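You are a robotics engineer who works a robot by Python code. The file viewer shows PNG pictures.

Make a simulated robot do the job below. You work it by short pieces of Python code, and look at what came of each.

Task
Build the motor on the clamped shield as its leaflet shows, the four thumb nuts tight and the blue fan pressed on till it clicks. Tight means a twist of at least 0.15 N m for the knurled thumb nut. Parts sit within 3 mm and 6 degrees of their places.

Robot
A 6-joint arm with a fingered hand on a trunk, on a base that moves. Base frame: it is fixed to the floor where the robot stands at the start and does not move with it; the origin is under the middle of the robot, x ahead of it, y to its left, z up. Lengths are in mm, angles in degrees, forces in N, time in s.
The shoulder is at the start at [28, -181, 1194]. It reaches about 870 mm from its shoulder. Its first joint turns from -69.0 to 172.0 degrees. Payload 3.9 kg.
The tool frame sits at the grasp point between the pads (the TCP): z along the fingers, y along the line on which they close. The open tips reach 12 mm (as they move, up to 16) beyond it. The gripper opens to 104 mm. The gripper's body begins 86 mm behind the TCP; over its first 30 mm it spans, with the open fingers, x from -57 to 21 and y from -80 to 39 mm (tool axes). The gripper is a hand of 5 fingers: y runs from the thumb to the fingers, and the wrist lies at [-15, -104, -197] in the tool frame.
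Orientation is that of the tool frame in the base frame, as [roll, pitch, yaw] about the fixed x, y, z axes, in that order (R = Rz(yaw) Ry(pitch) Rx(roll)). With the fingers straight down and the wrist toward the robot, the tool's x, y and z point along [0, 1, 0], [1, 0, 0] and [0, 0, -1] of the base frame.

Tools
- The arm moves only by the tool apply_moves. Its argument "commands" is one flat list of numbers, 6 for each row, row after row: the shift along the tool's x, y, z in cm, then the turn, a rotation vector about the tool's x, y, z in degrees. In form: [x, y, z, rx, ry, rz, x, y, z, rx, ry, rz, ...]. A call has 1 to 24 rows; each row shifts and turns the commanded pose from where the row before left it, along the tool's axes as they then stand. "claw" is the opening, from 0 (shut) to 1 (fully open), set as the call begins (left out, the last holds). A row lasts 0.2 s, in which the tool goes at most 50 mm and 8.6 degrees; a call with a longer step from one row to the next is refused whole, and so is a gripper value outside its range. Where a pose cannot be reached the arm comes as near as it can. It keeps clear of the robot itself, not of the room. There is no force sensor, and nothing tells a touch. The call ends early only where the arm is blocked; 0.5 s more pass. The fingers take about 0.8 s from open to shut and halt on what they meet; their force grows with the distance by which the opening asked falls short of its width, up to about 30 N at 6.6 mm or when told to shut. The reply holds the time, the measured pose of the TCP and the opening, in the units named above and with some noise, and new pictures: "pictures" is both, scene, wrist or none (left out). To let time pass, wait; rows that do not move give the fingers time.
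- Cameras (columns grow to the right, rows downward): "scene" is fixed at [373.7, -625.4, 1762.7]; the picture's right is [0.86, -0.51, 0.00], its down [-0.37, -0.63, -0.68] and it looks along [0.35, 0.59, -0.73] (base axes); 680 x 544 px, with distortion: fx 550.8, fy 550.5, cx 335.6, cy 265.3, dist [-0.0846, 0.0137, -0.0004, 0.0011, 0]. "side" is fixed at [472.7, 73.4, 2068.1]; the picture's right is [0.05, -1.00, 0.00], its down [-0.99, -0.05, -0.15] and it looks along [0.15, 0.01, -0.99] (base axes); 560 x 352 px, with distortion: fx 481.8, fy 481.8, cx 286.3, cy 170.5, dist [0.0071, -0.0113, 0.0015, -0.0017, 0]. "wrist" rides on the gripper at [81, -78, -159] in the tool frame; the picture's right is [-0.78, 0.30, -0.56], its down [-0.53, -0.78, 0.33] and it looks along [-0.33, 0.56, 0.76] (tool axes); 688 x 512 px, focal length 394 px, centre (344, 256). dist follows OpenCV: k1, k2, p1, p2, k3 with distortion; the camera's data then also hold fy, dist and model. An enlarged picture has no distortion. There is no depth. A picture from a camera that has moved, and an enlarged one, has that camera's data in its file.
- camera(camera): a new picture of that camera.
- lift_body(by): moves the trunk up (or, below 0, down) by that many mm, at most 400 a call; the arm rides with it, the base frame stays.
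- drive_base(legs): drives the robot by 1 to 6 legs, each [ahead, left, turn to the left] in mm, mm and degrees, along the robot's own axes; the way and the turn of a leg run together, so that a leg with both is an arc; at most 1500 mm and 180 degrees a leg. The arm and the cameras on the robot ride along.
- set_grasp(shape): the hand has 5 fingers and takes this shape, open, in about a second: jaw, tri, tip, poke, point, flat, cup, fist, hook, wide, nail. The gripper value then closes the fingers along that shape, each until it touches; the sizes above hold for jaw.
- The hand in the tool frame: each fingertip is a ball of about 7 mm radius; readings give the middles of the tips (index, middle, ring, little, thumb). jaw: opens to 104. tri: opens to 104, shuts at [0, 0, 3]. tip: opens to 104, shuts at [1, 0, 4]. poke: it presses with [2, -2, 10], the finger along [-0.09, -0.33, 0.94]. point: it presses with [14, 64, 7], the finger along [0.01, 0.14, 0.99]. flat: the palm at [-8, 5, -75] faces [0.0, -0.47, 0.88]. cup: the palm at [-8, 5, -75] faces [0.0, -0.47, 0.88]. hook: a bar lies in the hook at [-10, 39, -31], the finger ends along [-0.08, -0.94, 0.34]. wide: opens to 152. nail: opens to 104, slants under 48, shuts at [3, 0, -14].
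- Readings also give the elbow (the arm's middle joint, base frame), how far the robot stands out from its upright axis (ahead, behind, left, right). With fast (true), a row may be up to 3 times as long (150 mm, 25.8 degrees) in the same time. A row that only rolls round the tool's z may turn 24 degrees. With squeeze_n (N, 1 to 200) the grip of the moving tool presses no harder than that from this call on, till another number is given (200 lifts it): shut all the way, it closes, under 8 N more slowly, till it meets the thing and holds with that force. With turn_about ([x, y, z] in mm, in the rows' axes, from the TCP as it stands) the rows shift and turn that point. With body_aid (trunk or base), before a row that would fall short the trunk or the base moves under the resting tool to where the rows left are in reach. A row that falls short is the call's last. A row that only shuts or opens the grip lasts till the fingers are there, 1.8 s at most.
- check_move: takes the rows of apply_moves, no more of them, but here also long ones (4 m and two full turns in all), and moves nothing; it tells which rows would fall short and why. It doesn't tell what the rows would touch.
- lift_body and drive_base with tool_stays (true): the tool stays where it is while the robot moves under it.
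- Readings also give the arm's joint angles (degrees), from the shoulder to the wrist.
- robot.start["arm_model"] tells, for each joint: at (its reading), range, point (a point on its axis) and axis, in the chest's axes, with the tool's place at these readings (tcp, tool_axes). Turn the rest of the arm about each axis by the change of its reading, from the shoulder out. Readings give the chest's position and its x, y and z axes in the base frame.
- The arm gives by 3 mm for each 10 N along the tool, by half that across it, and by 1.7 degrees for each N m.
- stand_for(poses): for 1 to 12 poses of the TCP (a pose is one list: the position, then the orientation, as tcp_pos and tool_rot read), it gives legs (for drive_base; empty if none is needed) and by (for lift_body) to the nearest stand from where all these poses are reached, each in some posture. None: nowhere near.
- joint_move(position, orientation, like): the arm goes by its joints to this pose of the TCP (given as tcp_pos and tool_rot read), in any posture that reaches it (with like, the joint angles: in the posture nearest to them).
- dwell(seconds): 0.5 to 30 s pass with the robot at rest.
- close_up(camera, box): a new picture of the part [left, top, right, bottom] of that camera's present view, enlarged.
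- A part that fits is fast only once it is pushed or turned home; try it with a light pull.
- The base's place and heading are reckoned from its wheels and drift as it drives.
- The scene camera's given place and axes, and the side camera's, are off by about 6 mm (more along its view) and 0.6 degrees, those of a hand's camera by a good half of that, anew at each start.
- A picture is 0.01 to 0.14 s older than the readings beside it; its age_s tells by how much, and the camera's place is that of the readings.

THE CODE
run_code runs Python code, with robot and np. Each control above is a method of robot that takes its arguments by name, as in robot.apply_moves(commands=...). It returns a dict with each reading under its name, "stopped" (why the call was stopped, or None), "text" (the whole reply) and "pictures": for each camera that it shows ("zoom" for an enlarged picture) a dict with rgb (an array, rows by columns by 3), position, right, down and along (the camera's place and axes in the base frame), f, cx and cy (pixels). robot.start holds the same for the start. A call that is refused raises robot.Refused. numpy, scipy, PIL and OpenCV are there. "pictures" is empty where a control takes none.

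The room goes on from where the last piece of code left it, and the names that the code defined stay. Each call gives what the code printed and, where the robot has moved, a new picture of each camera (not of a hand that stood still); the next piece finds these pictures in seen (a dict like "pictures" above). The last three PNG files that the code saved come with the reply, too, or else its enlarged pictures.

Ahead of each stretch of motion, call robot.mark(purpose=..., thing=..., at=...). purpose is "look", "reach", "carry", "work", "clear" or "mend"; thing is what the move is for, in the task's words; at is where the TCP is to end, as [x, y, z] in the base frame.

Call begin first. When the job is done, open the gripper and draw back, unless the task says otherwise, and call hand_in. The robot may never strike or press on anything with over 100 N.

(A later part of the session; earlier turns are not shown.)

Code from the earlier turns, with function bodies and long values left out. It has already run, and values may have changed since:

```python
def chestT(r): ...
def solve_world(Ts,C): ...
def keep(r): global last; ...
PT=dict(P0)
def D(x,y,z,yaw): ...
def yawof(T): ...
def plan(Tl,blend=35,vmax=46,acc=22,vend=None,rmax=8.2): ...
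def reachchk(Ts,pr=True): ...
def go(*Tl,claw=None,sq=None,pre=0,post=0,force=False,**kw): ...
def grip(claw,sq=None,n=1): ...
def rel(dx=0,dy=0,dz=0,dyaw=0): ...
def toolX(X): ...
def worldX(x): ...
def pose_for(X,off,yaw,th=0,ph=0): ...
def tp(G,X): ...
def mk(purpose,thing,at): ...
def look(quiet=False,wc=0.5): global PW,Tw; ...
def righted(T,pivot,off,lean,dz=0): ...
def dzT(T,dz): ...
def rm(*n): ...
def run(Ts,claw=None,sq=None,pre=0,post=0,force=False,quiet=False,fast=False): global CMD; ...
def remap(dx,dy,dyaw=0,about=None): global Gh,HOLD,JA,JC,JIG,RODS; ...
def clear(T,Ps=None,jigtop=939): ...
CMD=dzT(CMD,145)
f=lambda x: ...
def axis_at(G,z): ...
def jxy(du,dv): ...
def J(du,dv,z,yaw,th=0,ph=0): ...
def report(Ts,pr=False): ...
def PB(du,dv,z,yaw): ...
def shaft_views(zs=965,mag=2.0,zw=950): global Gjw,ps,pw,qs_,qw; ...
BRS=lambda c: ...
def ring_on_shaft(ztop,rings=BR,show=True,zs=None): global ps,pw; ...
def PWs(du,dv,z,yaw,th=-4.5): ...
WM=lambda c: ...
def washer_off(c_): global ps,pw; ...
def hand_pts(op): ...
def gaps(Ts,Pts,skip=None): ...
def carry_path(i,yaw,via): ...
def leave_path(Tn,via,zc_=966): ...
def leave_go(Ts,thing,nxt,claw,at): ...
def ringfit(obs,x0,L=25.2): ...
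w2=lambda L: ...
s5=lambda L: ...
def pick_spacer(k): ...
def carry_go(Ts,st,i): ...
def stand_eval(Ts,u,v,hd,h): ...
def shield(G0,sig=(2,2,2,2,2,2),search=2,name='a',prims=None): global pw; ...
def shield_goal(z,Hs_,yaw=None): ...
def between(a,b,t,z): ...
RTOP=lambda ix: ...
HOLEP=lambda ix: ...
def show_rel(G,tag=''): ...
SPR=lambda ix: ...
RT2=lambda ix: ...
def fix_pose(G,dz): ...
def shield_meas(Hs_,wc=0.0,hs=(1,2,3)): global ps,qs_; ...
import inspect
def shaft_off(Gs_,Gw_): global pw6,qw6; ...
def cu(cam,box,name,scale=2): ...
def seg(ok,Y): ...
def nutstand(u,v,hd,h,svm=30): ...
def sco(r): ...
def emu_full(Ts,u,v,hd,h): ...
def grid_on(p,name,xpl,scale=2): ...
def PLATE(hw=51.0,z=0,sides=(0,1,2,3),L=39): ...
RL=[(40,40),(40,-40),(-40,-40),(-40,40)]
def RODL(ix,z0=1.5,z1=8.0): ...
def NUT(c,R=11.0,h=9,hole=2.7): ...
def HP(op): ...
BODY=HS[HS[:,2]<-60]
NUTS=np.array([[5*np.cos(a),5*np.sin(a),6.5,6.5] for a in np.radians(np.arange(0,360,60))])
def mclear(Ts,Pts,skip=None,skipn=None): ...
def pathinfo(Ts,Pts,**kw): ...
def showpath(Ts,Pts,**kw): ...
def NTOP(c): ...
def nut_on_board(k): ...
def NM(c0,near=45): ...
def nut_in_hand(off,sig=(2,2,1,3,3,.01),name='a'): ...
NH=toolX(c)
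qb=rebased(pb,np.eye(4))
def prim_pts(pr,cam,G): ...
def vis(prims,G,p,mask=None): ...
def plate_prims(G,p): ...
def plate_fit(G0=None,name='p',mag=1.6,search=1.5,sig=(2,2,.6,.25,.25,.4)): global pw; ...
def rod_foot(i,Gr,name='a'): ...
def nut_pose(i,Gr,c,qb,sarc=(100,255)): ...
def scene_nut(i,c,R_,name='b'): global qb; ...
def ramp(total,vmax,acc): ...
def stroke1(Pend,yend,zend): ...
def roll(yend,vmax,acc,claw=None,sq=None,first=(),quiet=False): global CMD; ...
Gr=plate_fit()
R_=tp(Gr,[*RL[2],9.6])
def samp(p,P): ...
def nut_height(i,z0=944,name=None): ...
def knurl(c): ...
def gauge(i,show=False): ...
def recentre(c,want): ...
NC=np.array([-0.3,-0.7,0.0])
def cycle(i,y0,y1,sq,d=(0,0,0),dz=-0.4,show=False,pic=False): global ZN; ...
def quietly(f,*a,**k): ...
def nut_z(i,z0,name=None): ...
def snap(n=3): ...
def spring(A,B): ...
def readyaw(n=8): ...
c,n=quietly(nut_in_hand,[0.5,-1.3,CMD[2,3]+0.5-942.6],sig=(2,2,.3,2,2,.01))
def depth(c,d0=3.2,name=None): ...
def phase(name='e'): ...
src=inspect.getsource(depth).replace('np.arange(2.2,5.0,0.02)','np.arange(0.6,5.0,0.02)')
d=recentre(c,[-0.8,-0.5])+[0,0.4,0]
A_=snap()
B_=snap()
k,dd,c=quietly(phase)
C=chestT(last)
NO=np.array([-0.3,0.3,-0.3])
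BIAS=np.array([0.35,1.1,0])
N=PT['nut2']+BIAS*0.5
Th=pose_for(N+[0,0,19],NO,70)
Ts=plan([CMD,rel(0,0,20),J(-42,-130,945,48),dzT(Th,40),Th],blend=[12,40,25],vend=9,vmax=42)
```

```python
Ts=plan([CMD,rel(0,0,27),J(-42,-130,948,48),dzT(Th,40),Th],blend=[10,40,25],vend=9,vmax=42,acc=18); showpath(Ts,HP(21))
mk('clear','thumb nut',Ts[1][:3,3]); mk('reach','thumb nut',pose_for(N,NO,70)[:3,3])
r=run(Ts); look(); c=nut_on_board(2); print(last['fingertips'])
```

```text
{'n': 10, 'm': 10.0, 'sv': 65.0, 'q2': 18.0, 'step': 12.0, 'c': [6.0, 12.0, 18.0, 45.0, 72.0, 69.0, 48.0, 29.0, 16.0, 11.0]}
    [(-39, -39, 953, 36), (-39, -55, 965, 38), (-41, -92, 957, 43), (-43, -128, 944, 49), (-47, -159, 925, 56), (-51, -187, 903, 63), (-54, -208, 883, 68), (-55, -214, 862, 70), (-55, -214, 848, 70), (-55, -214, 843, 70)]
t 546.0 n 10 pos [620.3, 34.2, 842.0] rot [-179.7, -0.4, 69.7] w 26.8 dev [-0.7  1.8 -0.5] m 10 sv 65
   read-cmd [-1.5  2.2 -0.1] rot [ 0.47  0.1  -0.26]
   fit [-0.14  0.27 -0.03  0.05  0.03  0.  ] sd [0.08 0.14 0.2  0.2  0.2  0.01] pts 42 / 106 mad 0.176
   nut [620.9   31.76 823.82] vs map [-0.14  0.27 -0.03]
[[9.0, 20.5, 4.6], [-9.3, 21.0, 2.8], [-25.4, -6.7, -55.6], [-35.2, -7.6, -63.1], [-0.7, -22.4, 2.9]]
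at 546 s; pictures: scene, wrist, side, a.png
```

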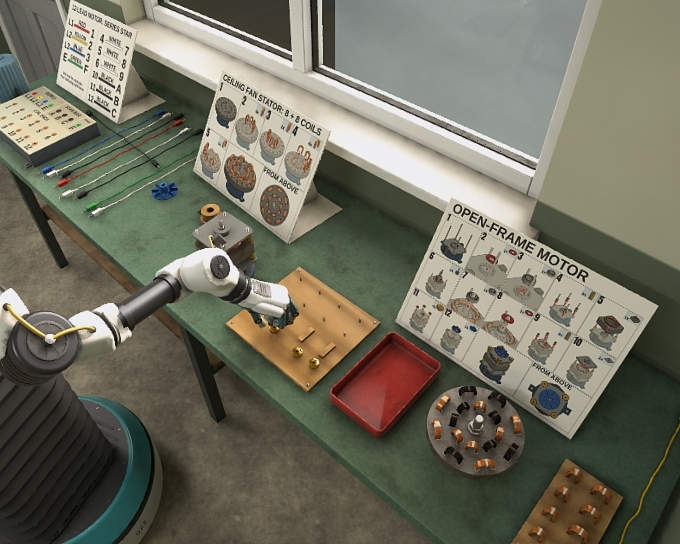

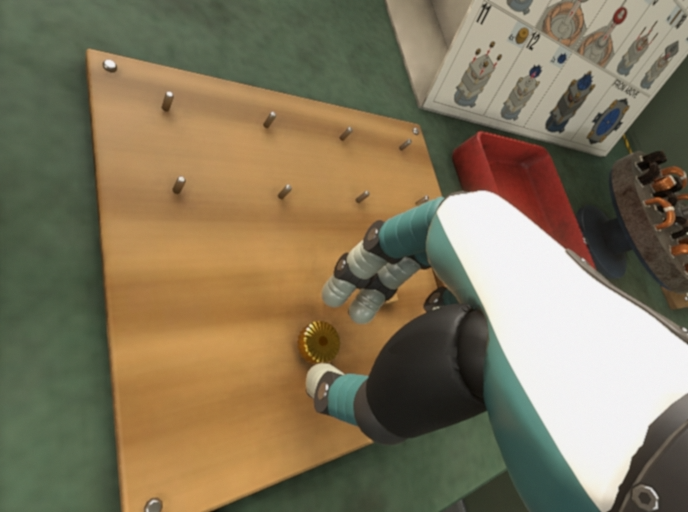

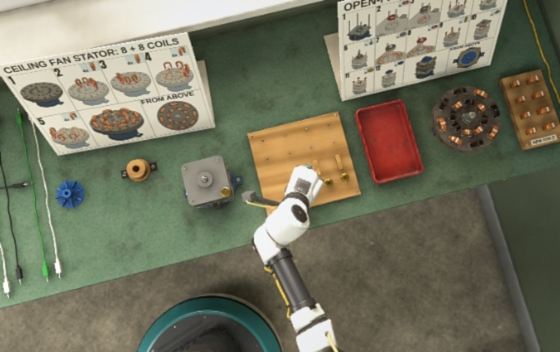

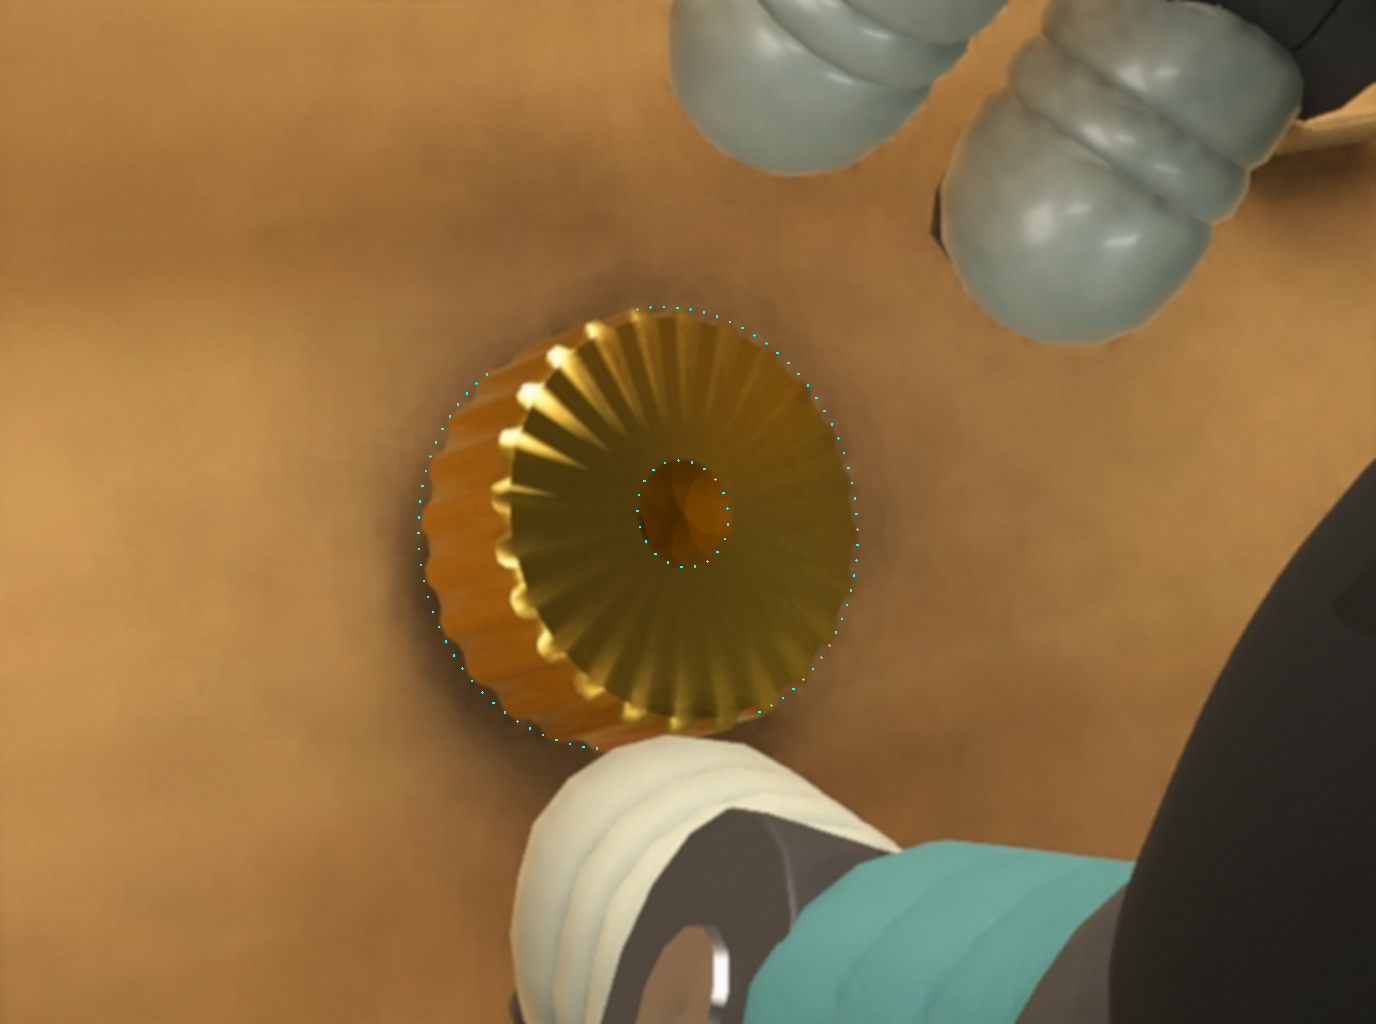

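```python
def pick_nut(c):
    global NH
    d=c-worldX([-0.6,-0.4,-0.3]); print('   step',d.round(1))
    if np.abs(d[:2]).max()>3.5: raise RuntimeError('check')
    go(rel(*d),vmax=12,acc=8,vend=6); r=grip(0,7); look(True)
    c,n=nut_in_hand([-0.8,-0.6,-0.3],sig=(2,2,.2,2,2,.01)); NH=toolX(c); return c
c=quietly(pick_nut,c); LEFT=[3,4]
Te=pose_for([*RODS[0],939.3+13+7],NH,198,0,1.5)
Ts=plan([CMD,rel(0,0,30),J(10,-150,930,115),J(50,-50,968,160),dzT(Te,5),Te],blend=[20,50,45,5],vmax=40,acc=15,vend=7); showpath(Ts,np.r_[HP(14),NUTS]); print(reachchk(Ts,False))
```

```text
step [  1.2  -1.3 -19. ]
t 547.0 n 3 pos [620.4, 33.0, 822.6] rot [-179.7, -0.2, 69.8] w 26.8 dev [-1.9  1.9 -1. ] m 57 sv 79
t 548.4 n 1 pos [620.5, 33.4, 822.7] rot [-179.8, -0.2, 69.7] w 14.7 dev [-1.8  2.3 -0.9] m 59 sv 79
   tips [[9.8, 12.6, 4.3], [-7.6, 16.4, 4.8], [0.3, -15.0, 3.3]]
   nut top: tool [-2.09  1.72 -0.3 ] world [622.26  29.68 823.54] lean [ 1.2 -1.4]
{'n': 20, 'm': 15.0, 'sv': 46.0, 'q2': 30.0, 'step': 12.0, 'c': [47.0, 61.0, 65.0, 69.0, 72.0, 79.0, 76.0, 59.0, 43.0, 28.0, 18.0, 12.0, 12.0, 16.0, 22.0, 18.0, 15.0, 12.0, 11.0, 7.0]}
    [(-55, -215, 834, 70), (-50, -211, 857, 73), (-38, -199, 873, 81), (-26, -187, 887, 90), (-15, -175, 901, 98), (-4, -162, 913, 106), (6, -148, 925, 114), (15, -133, 934, 122), (24, -116, 943, 130), (31, -98, 950, 138), (38, -80, 956, 147), (43, -61, 961, 155), (45, -43, 965, 163), (46, -24, 966, 171), (44, -5, 966, 179), (42, 10, 965, 186), (40, 22, 965, 191), (39, 31, 964, 195), (38, 37, 963, 197), (38, 38, 959, 198)]
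(np.float64(14.658827275343484), np.float64(45.79746305137674))
at 548 s; pictures: scene, wrist, side, a.png
```

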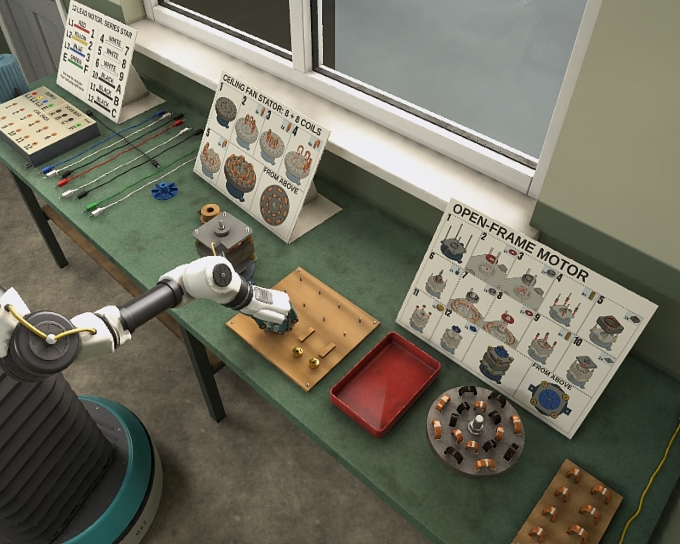

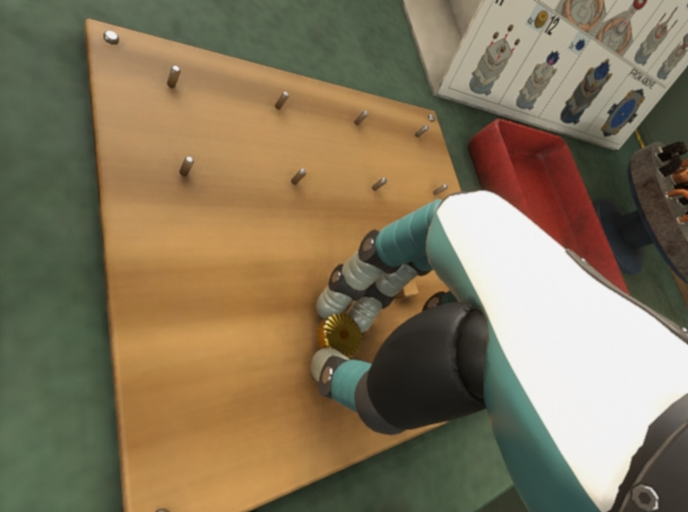

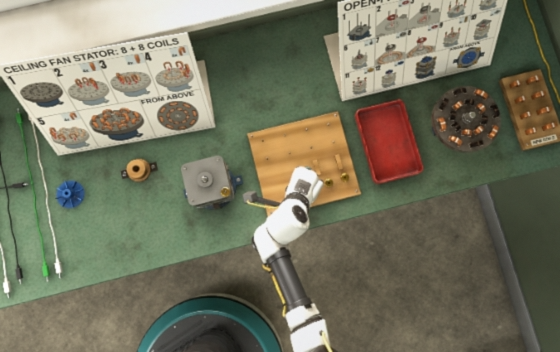

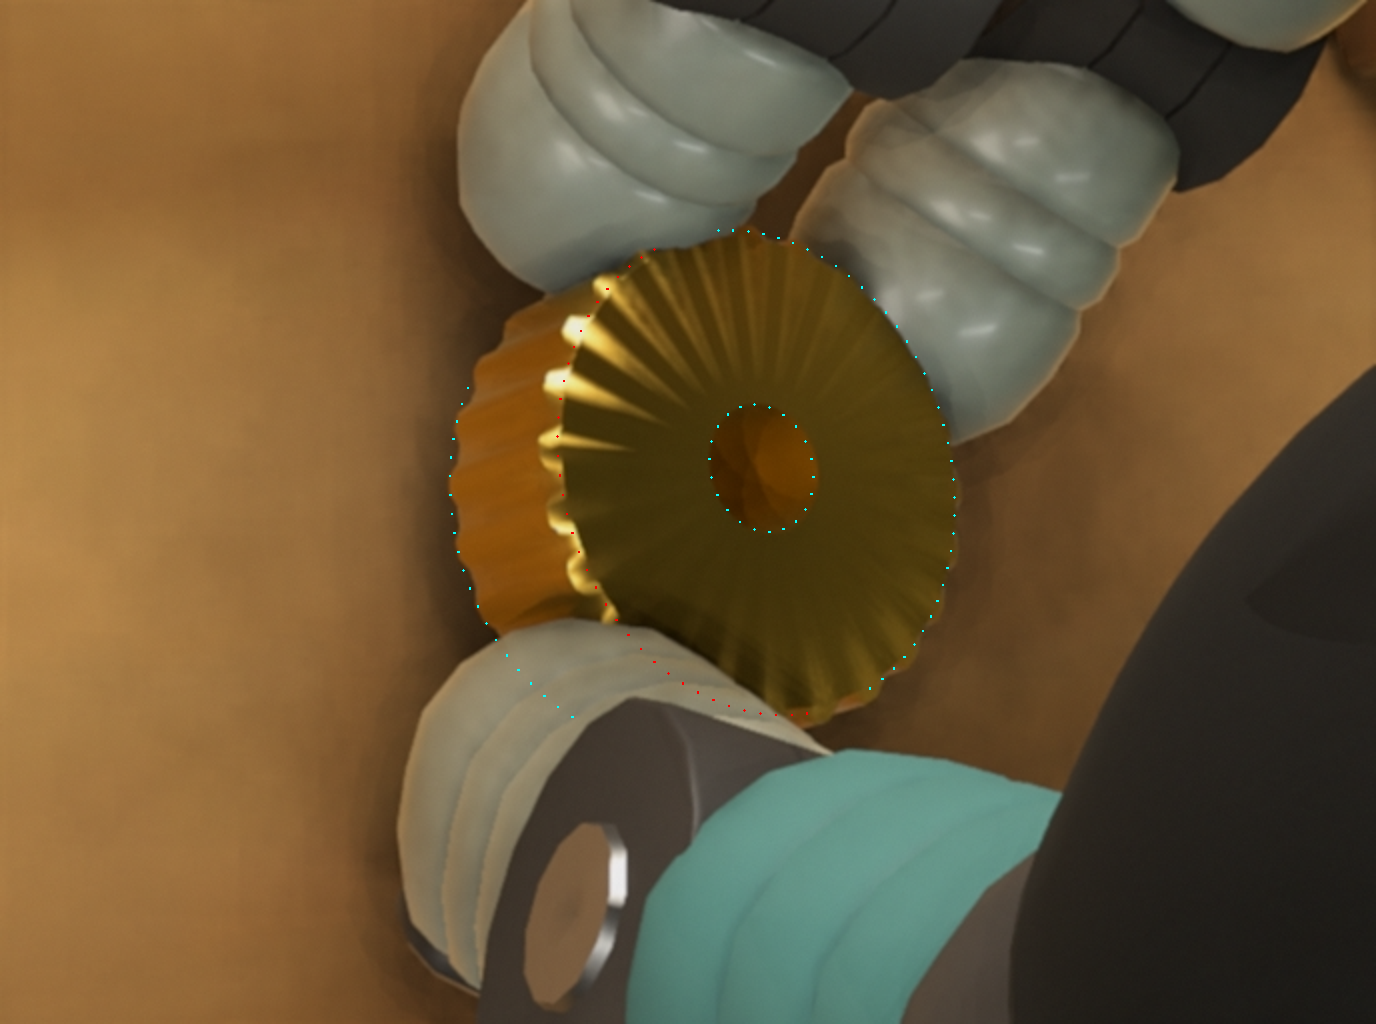

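```python
def over_rod(i,name='a',foot=True):
    global qb,Gr,c,n,R_
    look(True); Gr=plate_fit(); c,n=nut_in_hand(NH,sig=(2,2,.3,4,4,.01),name=name); R_=tp(Gr,[*RL[i],9.6]); print('   nut off',(c-R_).round(2),'bottom',(c-13*n-R_).round(2))
    if foot: F=rod_foot(i,Gr,name); print('   by the foot',(c-F).round(2))
    scene_nut(i,c,R_)
mk('carry','thumb nut',[*RODS[0],945])
r=run(Ts); quietly(over_rod,0)
```

```text
t 552.9 n 20 pos [638.5, 302.3, 960.1] rot [178.1, -0.1, -162.2] w 14.8 dev [1.8 1.5 1.1] m 15 sv 46
   plate centre [  1.65  -0.8  929.14] lean [-0.07 -0.01] yaw -0.35 holes [[2.0, -1.0], [1.5, -1.1], [1.3, -0.6], [1.8, -0.5]]
   nut top: tool [-2.44  1.2  -0.28] world [639.32 303.43 960.05] lean [ 2.8 -0.5]
   nut off [-0.76  1.33 21.26] bottom [-1.39  1.45  8.28]
   by the foot [-0.02  1.72 30.86]
at 553 s; pictures: scene, wrist, side, p.png, a.png, b.png
```

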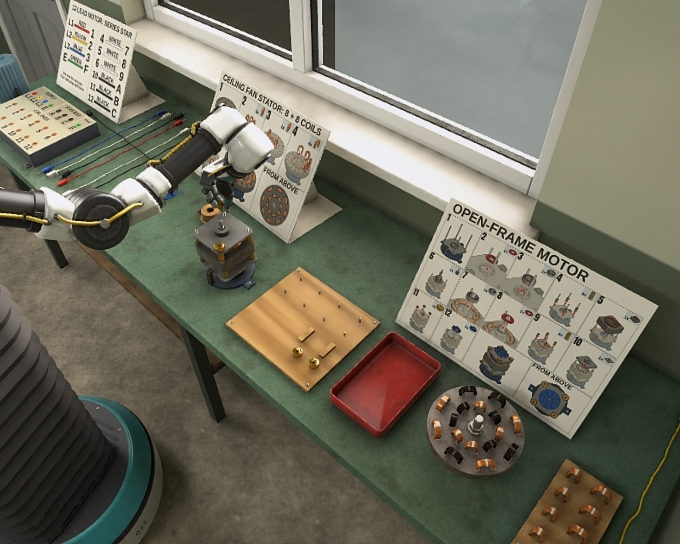

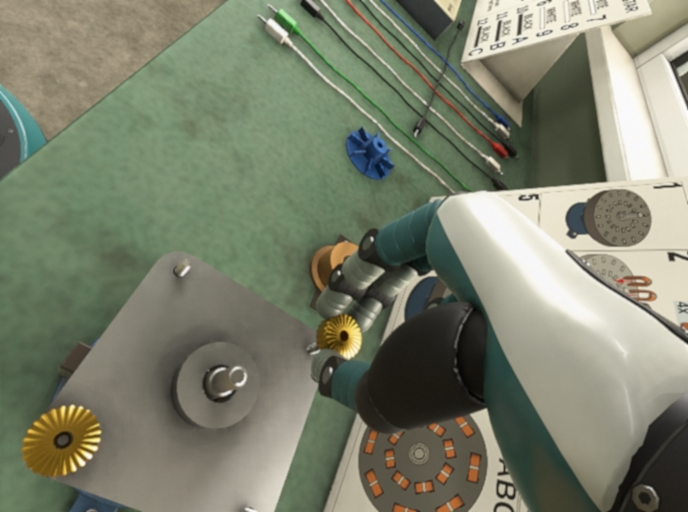

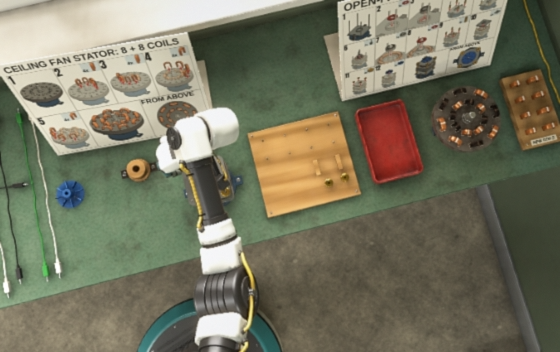

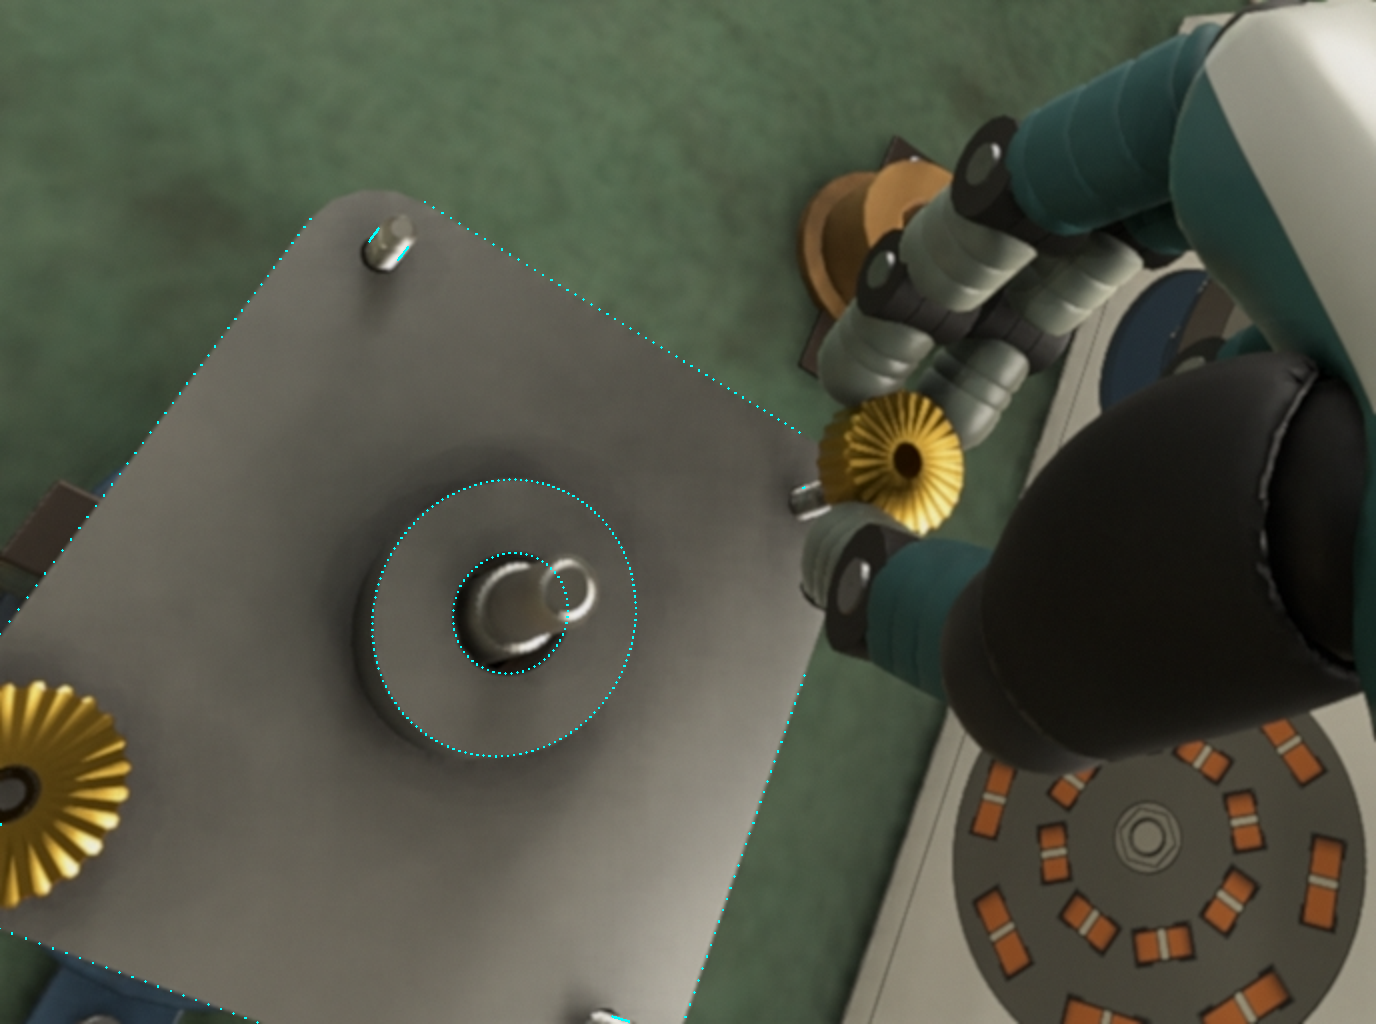

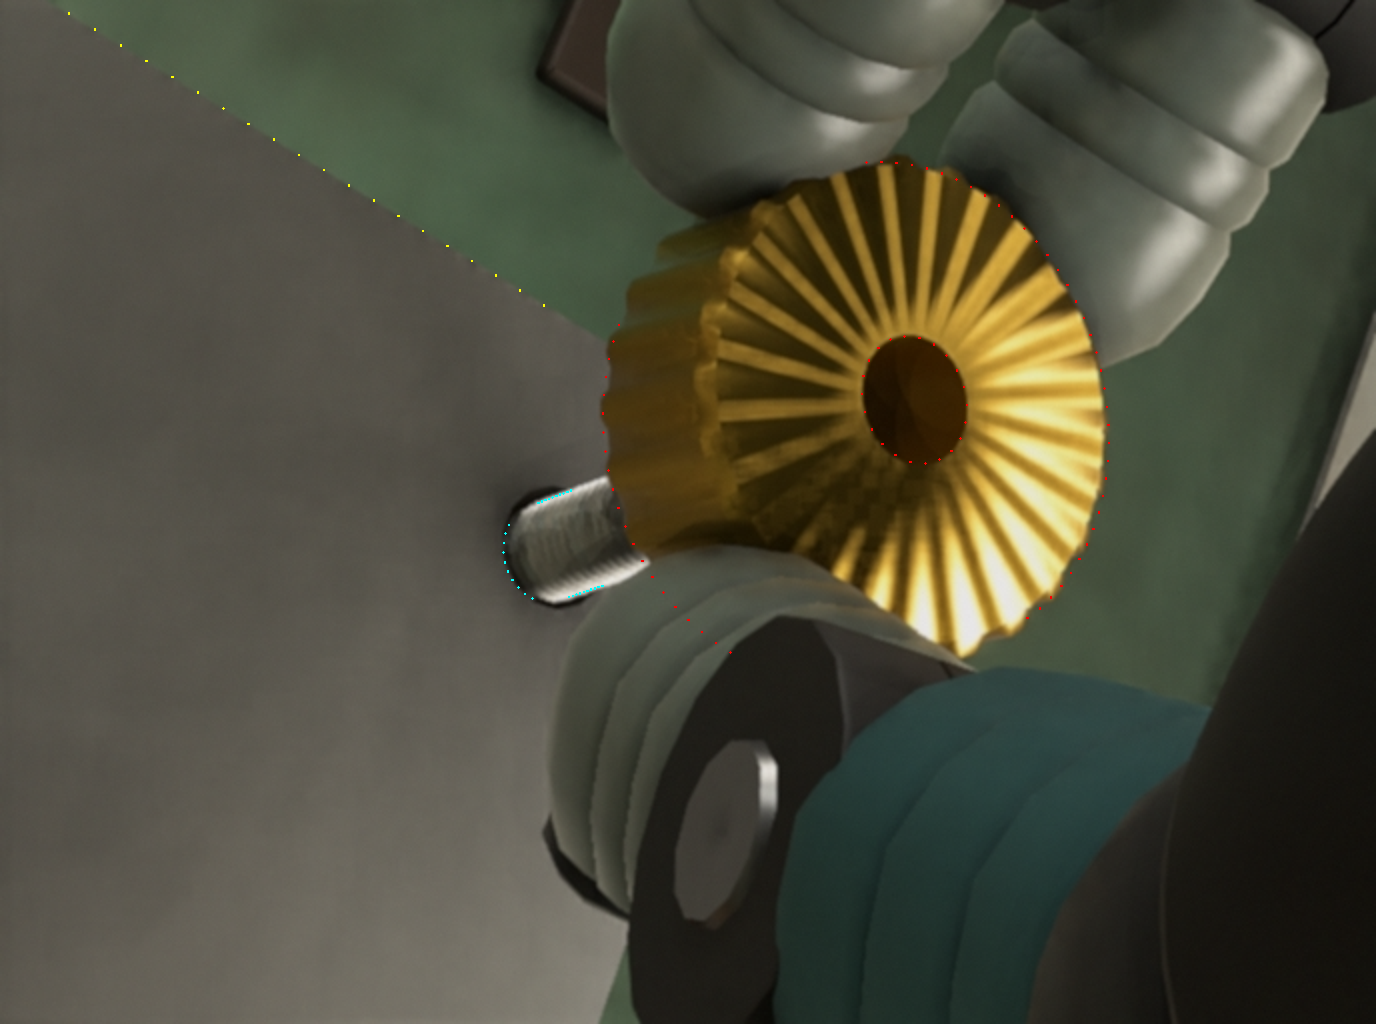

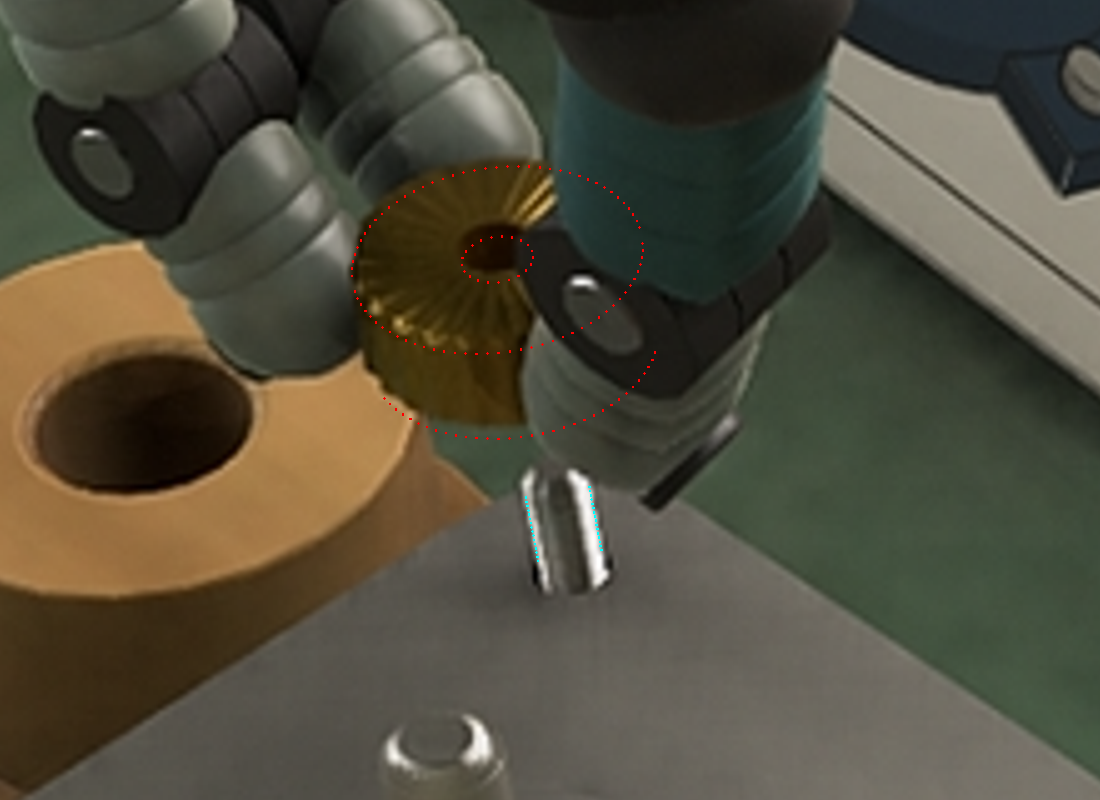

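```python
def set_on(i,off,gap,lean=(0,0)):
    """gap: the nut's lower face over the rod's tip"""
    T1=righted(CMD,c-[0,0,13],off,np.radians(lean),-min(3,gap-3)); g=gap-min(3,gap-3); z0=T1[2,3]
    b0=last['tcp_pos'][2]-CMD[2,3]
    r=run([T1]+[dzT(T1,-x) for x in (g-2,g-0.2,g+1.6,g+3.8)])
    if r['tcp_pos'][2]-CMD[2,3]-b0>2.2: raise RuntimeError('caught')
    r=run([dzT(T1,-x) for x in (g+6.2,g+7.8)]); look(True,wc=0)
    Gr=plate_fit(); c_,n_=nut_in_hand(NH,sig=(2,2,.6,4,4,.01)); R=tp(Gr,[*RL[i],9.6]); print('   nut off',(c_-R).round(2)); rm('p'); scene_nut(i,c_,R); return c_
c=quietly(set_on,0,[-0.4,1.4],8.3)
```

```text
t 554.9 n 5 pos [637.7, 301.2, 946.7] rot [178.1, 0.0, -162.2] w 14.8 dev [ 0.6  1.8 -0.2] m 16 sv 44
t 555.7 n 2 pos [637.5, 300.5, 944.8] rot [178.1, 0.0, -162.2] w 15.5 dev [0.4 1.1 1.9] m 17 sv 43
   plate centre [  1.54  -0.37 929.24] lean [-0.05  0.03] yaw -0.27 holes [[1.8, -0.5], [1.4, -0.6], [1.3, -0.2], [1.7, -0.1]]
   nut top: tool [-2.75  1.93 -0.44] world [639.   303.27 945.24] lean [-4.1 -2.2]
   nut off [-0.92  0.68  6.39]
at 556 s; pictures: scene, wrist, side, a.png, b.png
```

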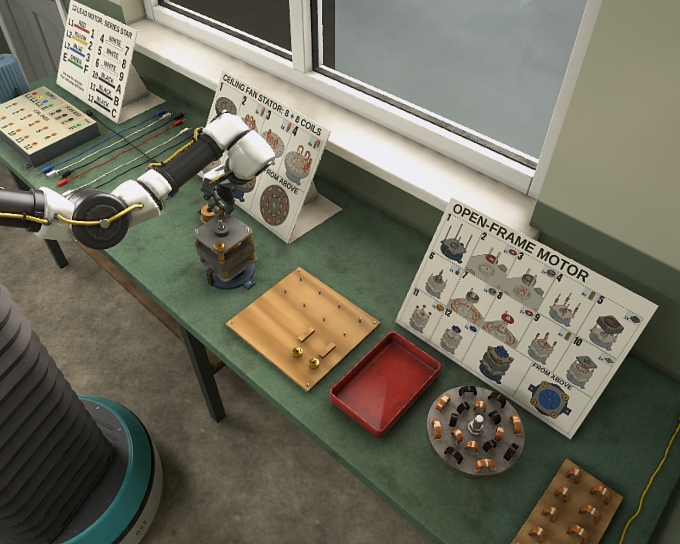

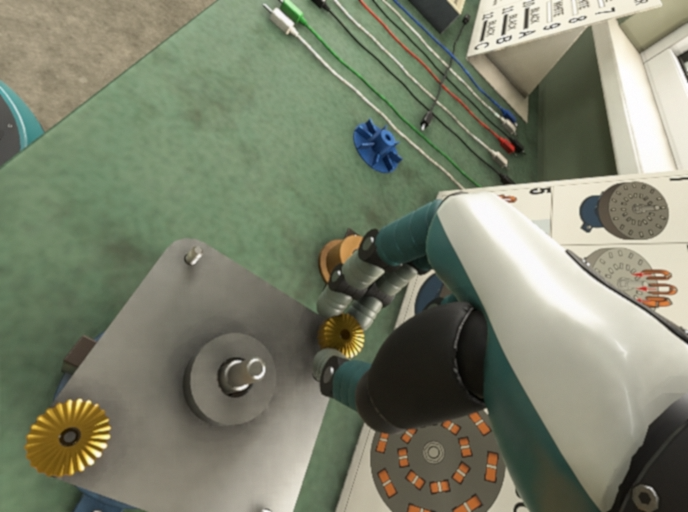

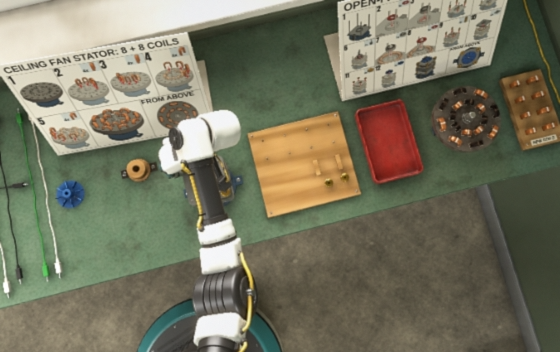

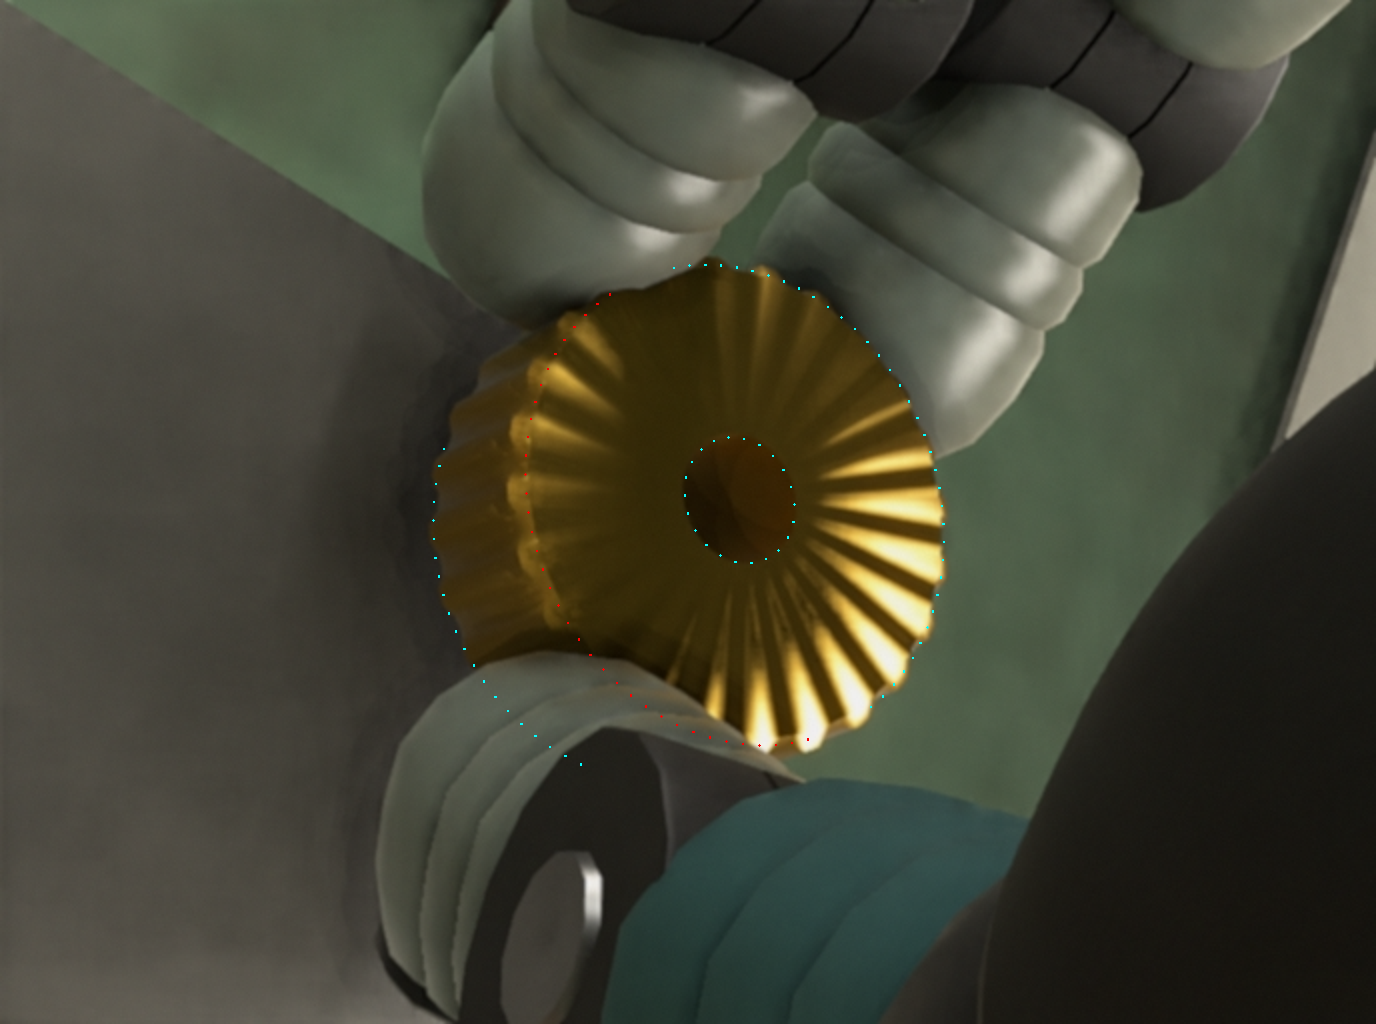

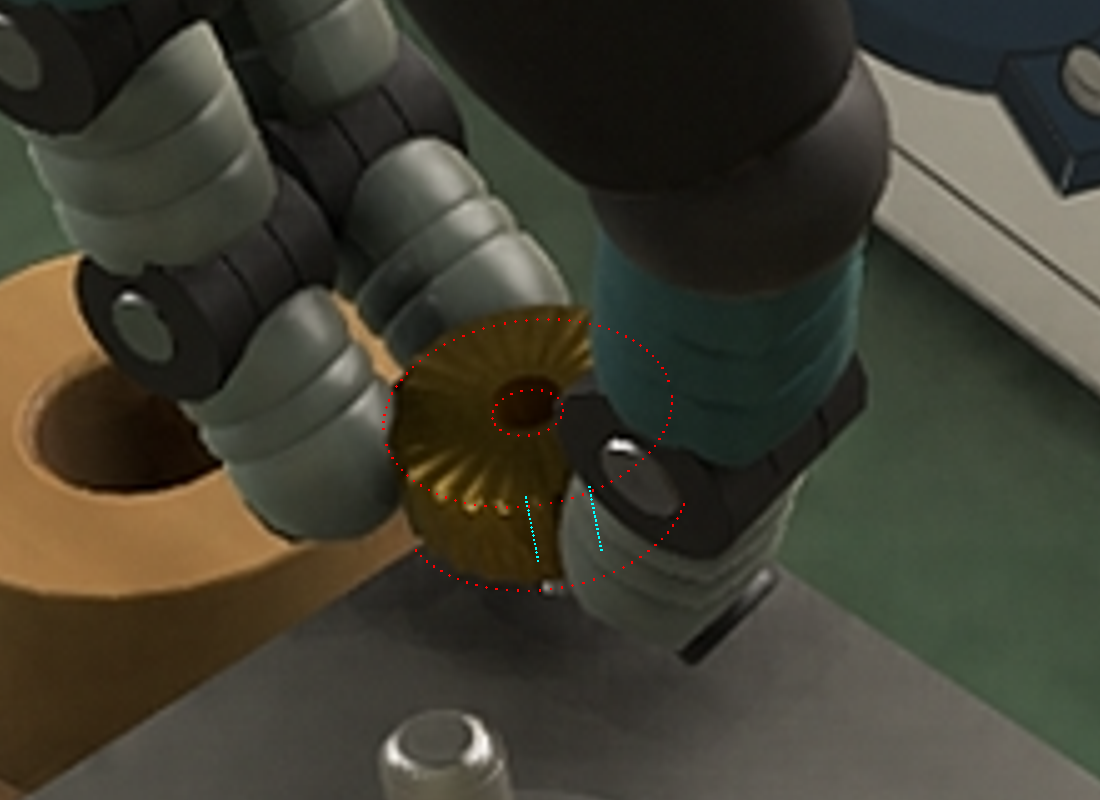

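```python
def nut_state(i):
    global Gr,c,n,R_
    look(True,wc=0); Gr=plate_fit(); c,n=nut_in_hand(NH,sig=(2,2,.6,4,4,.01)); R_=tp(Gr,[*RL[i],9.6]); print('   nut off',(c-R_).round(2)); rm('p'); scene_nut(i,c,R_)
T1=righted(CMD,c-[0,0,5],[-1.0,-0.1],np.radians([-2.2,-0.6]),1.6)
r=run([T1,dzT(T1,-0.8),dzT(T1,-1.8)]); quietly(nut_state,0)
```

```text
t 556.6 n 3 pos [637.6, 300.3, 946.6] rot [178.1, -2.2, -162.1] w 14.2 dev [-0.6  0.8  3.8] m 16 sv 34
   plate centre [  1.9   -0.32 930.16] lean [0.01 0.09] yaw -0.26 holes [[2.1, -0.4], [1.8, -0.6], [1.7, -0.2], [2.0, -0.1]]
   nut top: tool [-2.45  1.88 -0.37] world [639.67 303.1  946.1 ] lean [-2.7 -2.4]
   nut off [-0.6   0.46  6.42]
at 557 s; pictures: scene, wrist, side, a.png, b.png
```

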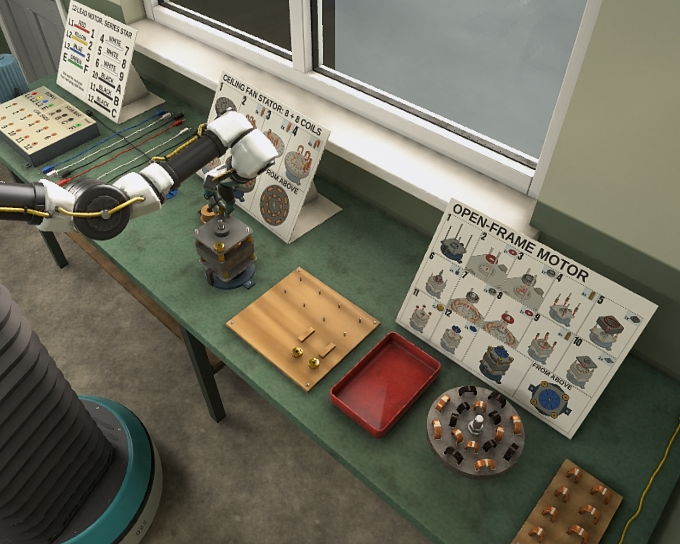

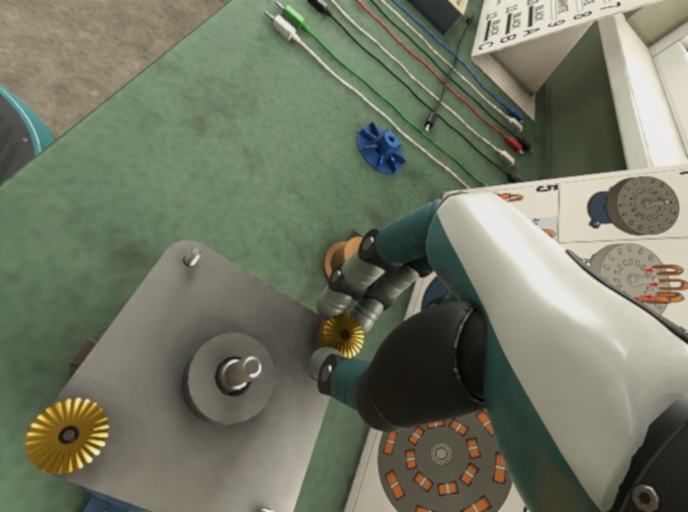

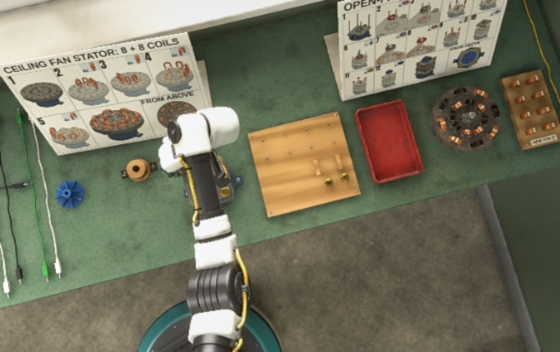

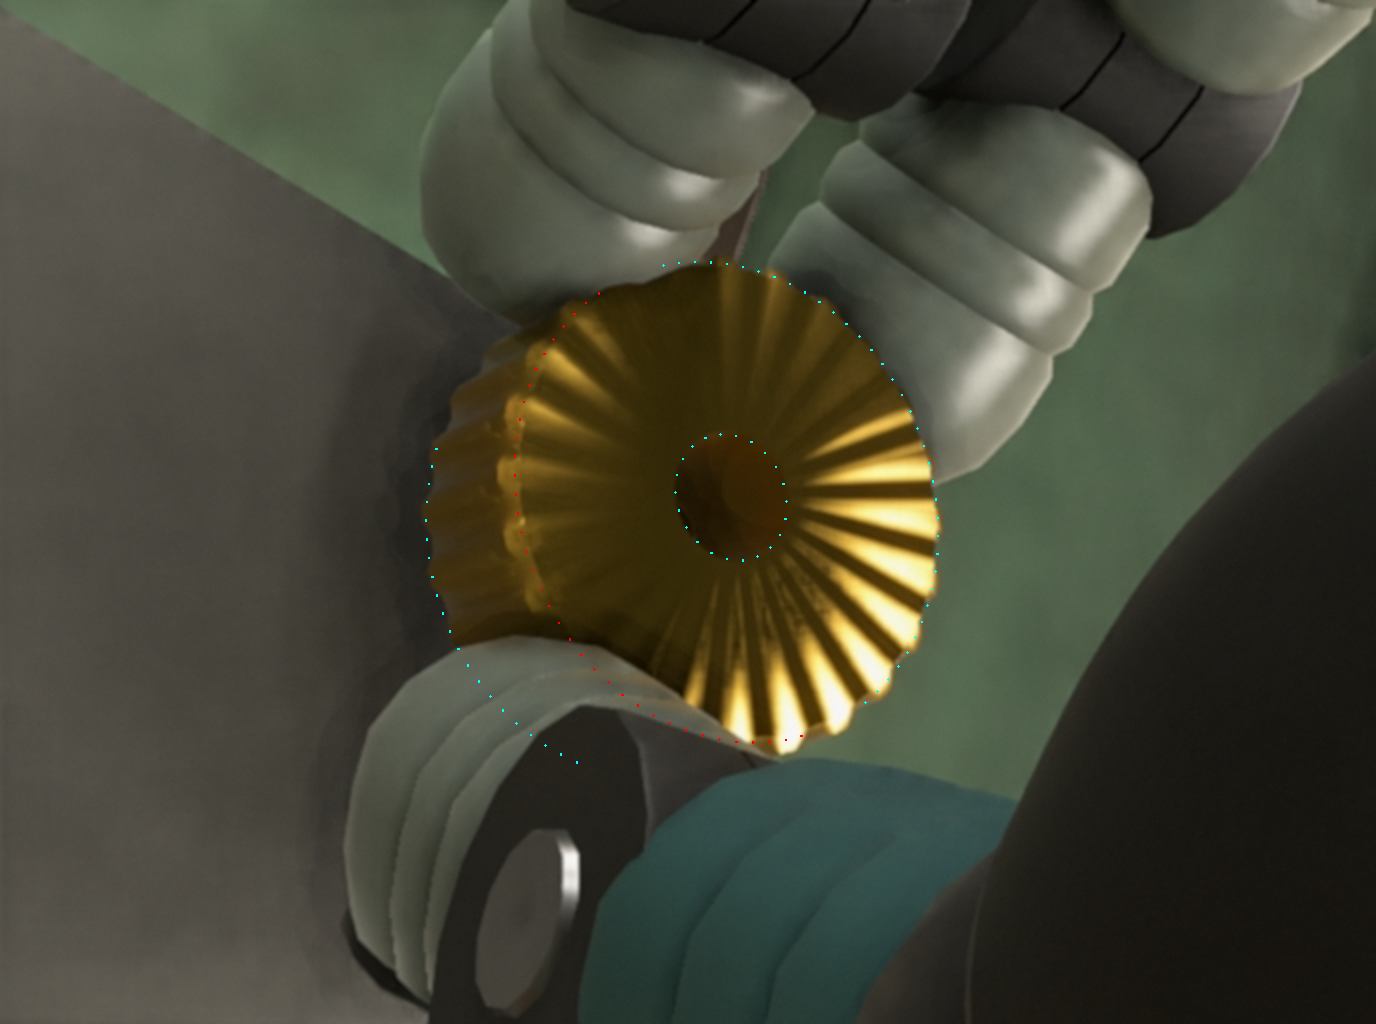

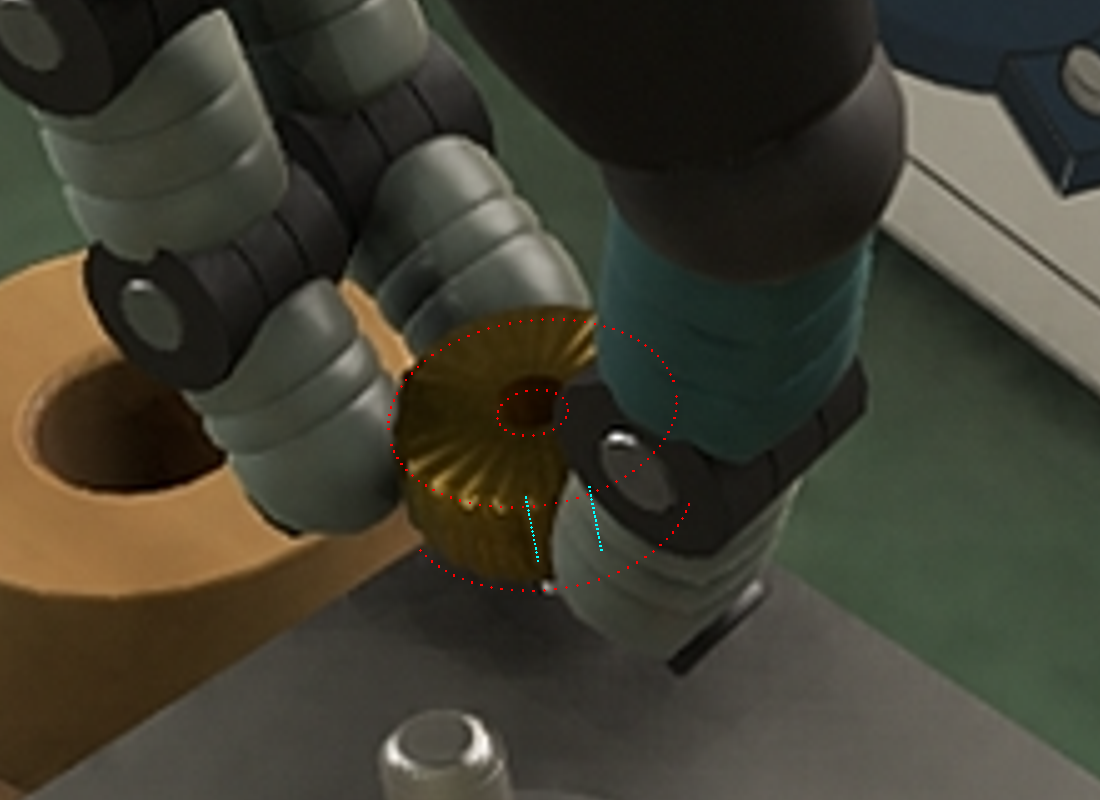

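```python
r=run([rel(0,0,2.2),rel(0.3,0.1,3.8),rel(0.6,0.3,3.9)]); quietly(nut_state,0)
```

```text
t 557.2 n 3 pos [637.8, 301.4, 946.5] rot [178.2, -2.3, -162.1] w 13.2 dev [-1.   1.6 -0.2] m 16 sv 35
   plate centre [  1.76   0.48 929.24] lean [-0.03  0.02] yaw -0.25 holes [[2.0, 0.4], [1.6, 0.3], [1.5, 0.6], [1.9, 0.7]]
   nut top: tool [-2.65  1.75 -0.06] world [640.2  303.44 946.28] lean [ 1.4 -1. ]
   nut off [0.09 0.01 7.45]
at 557 s; pictures: scene, wrist, side, a.png, b.png
```

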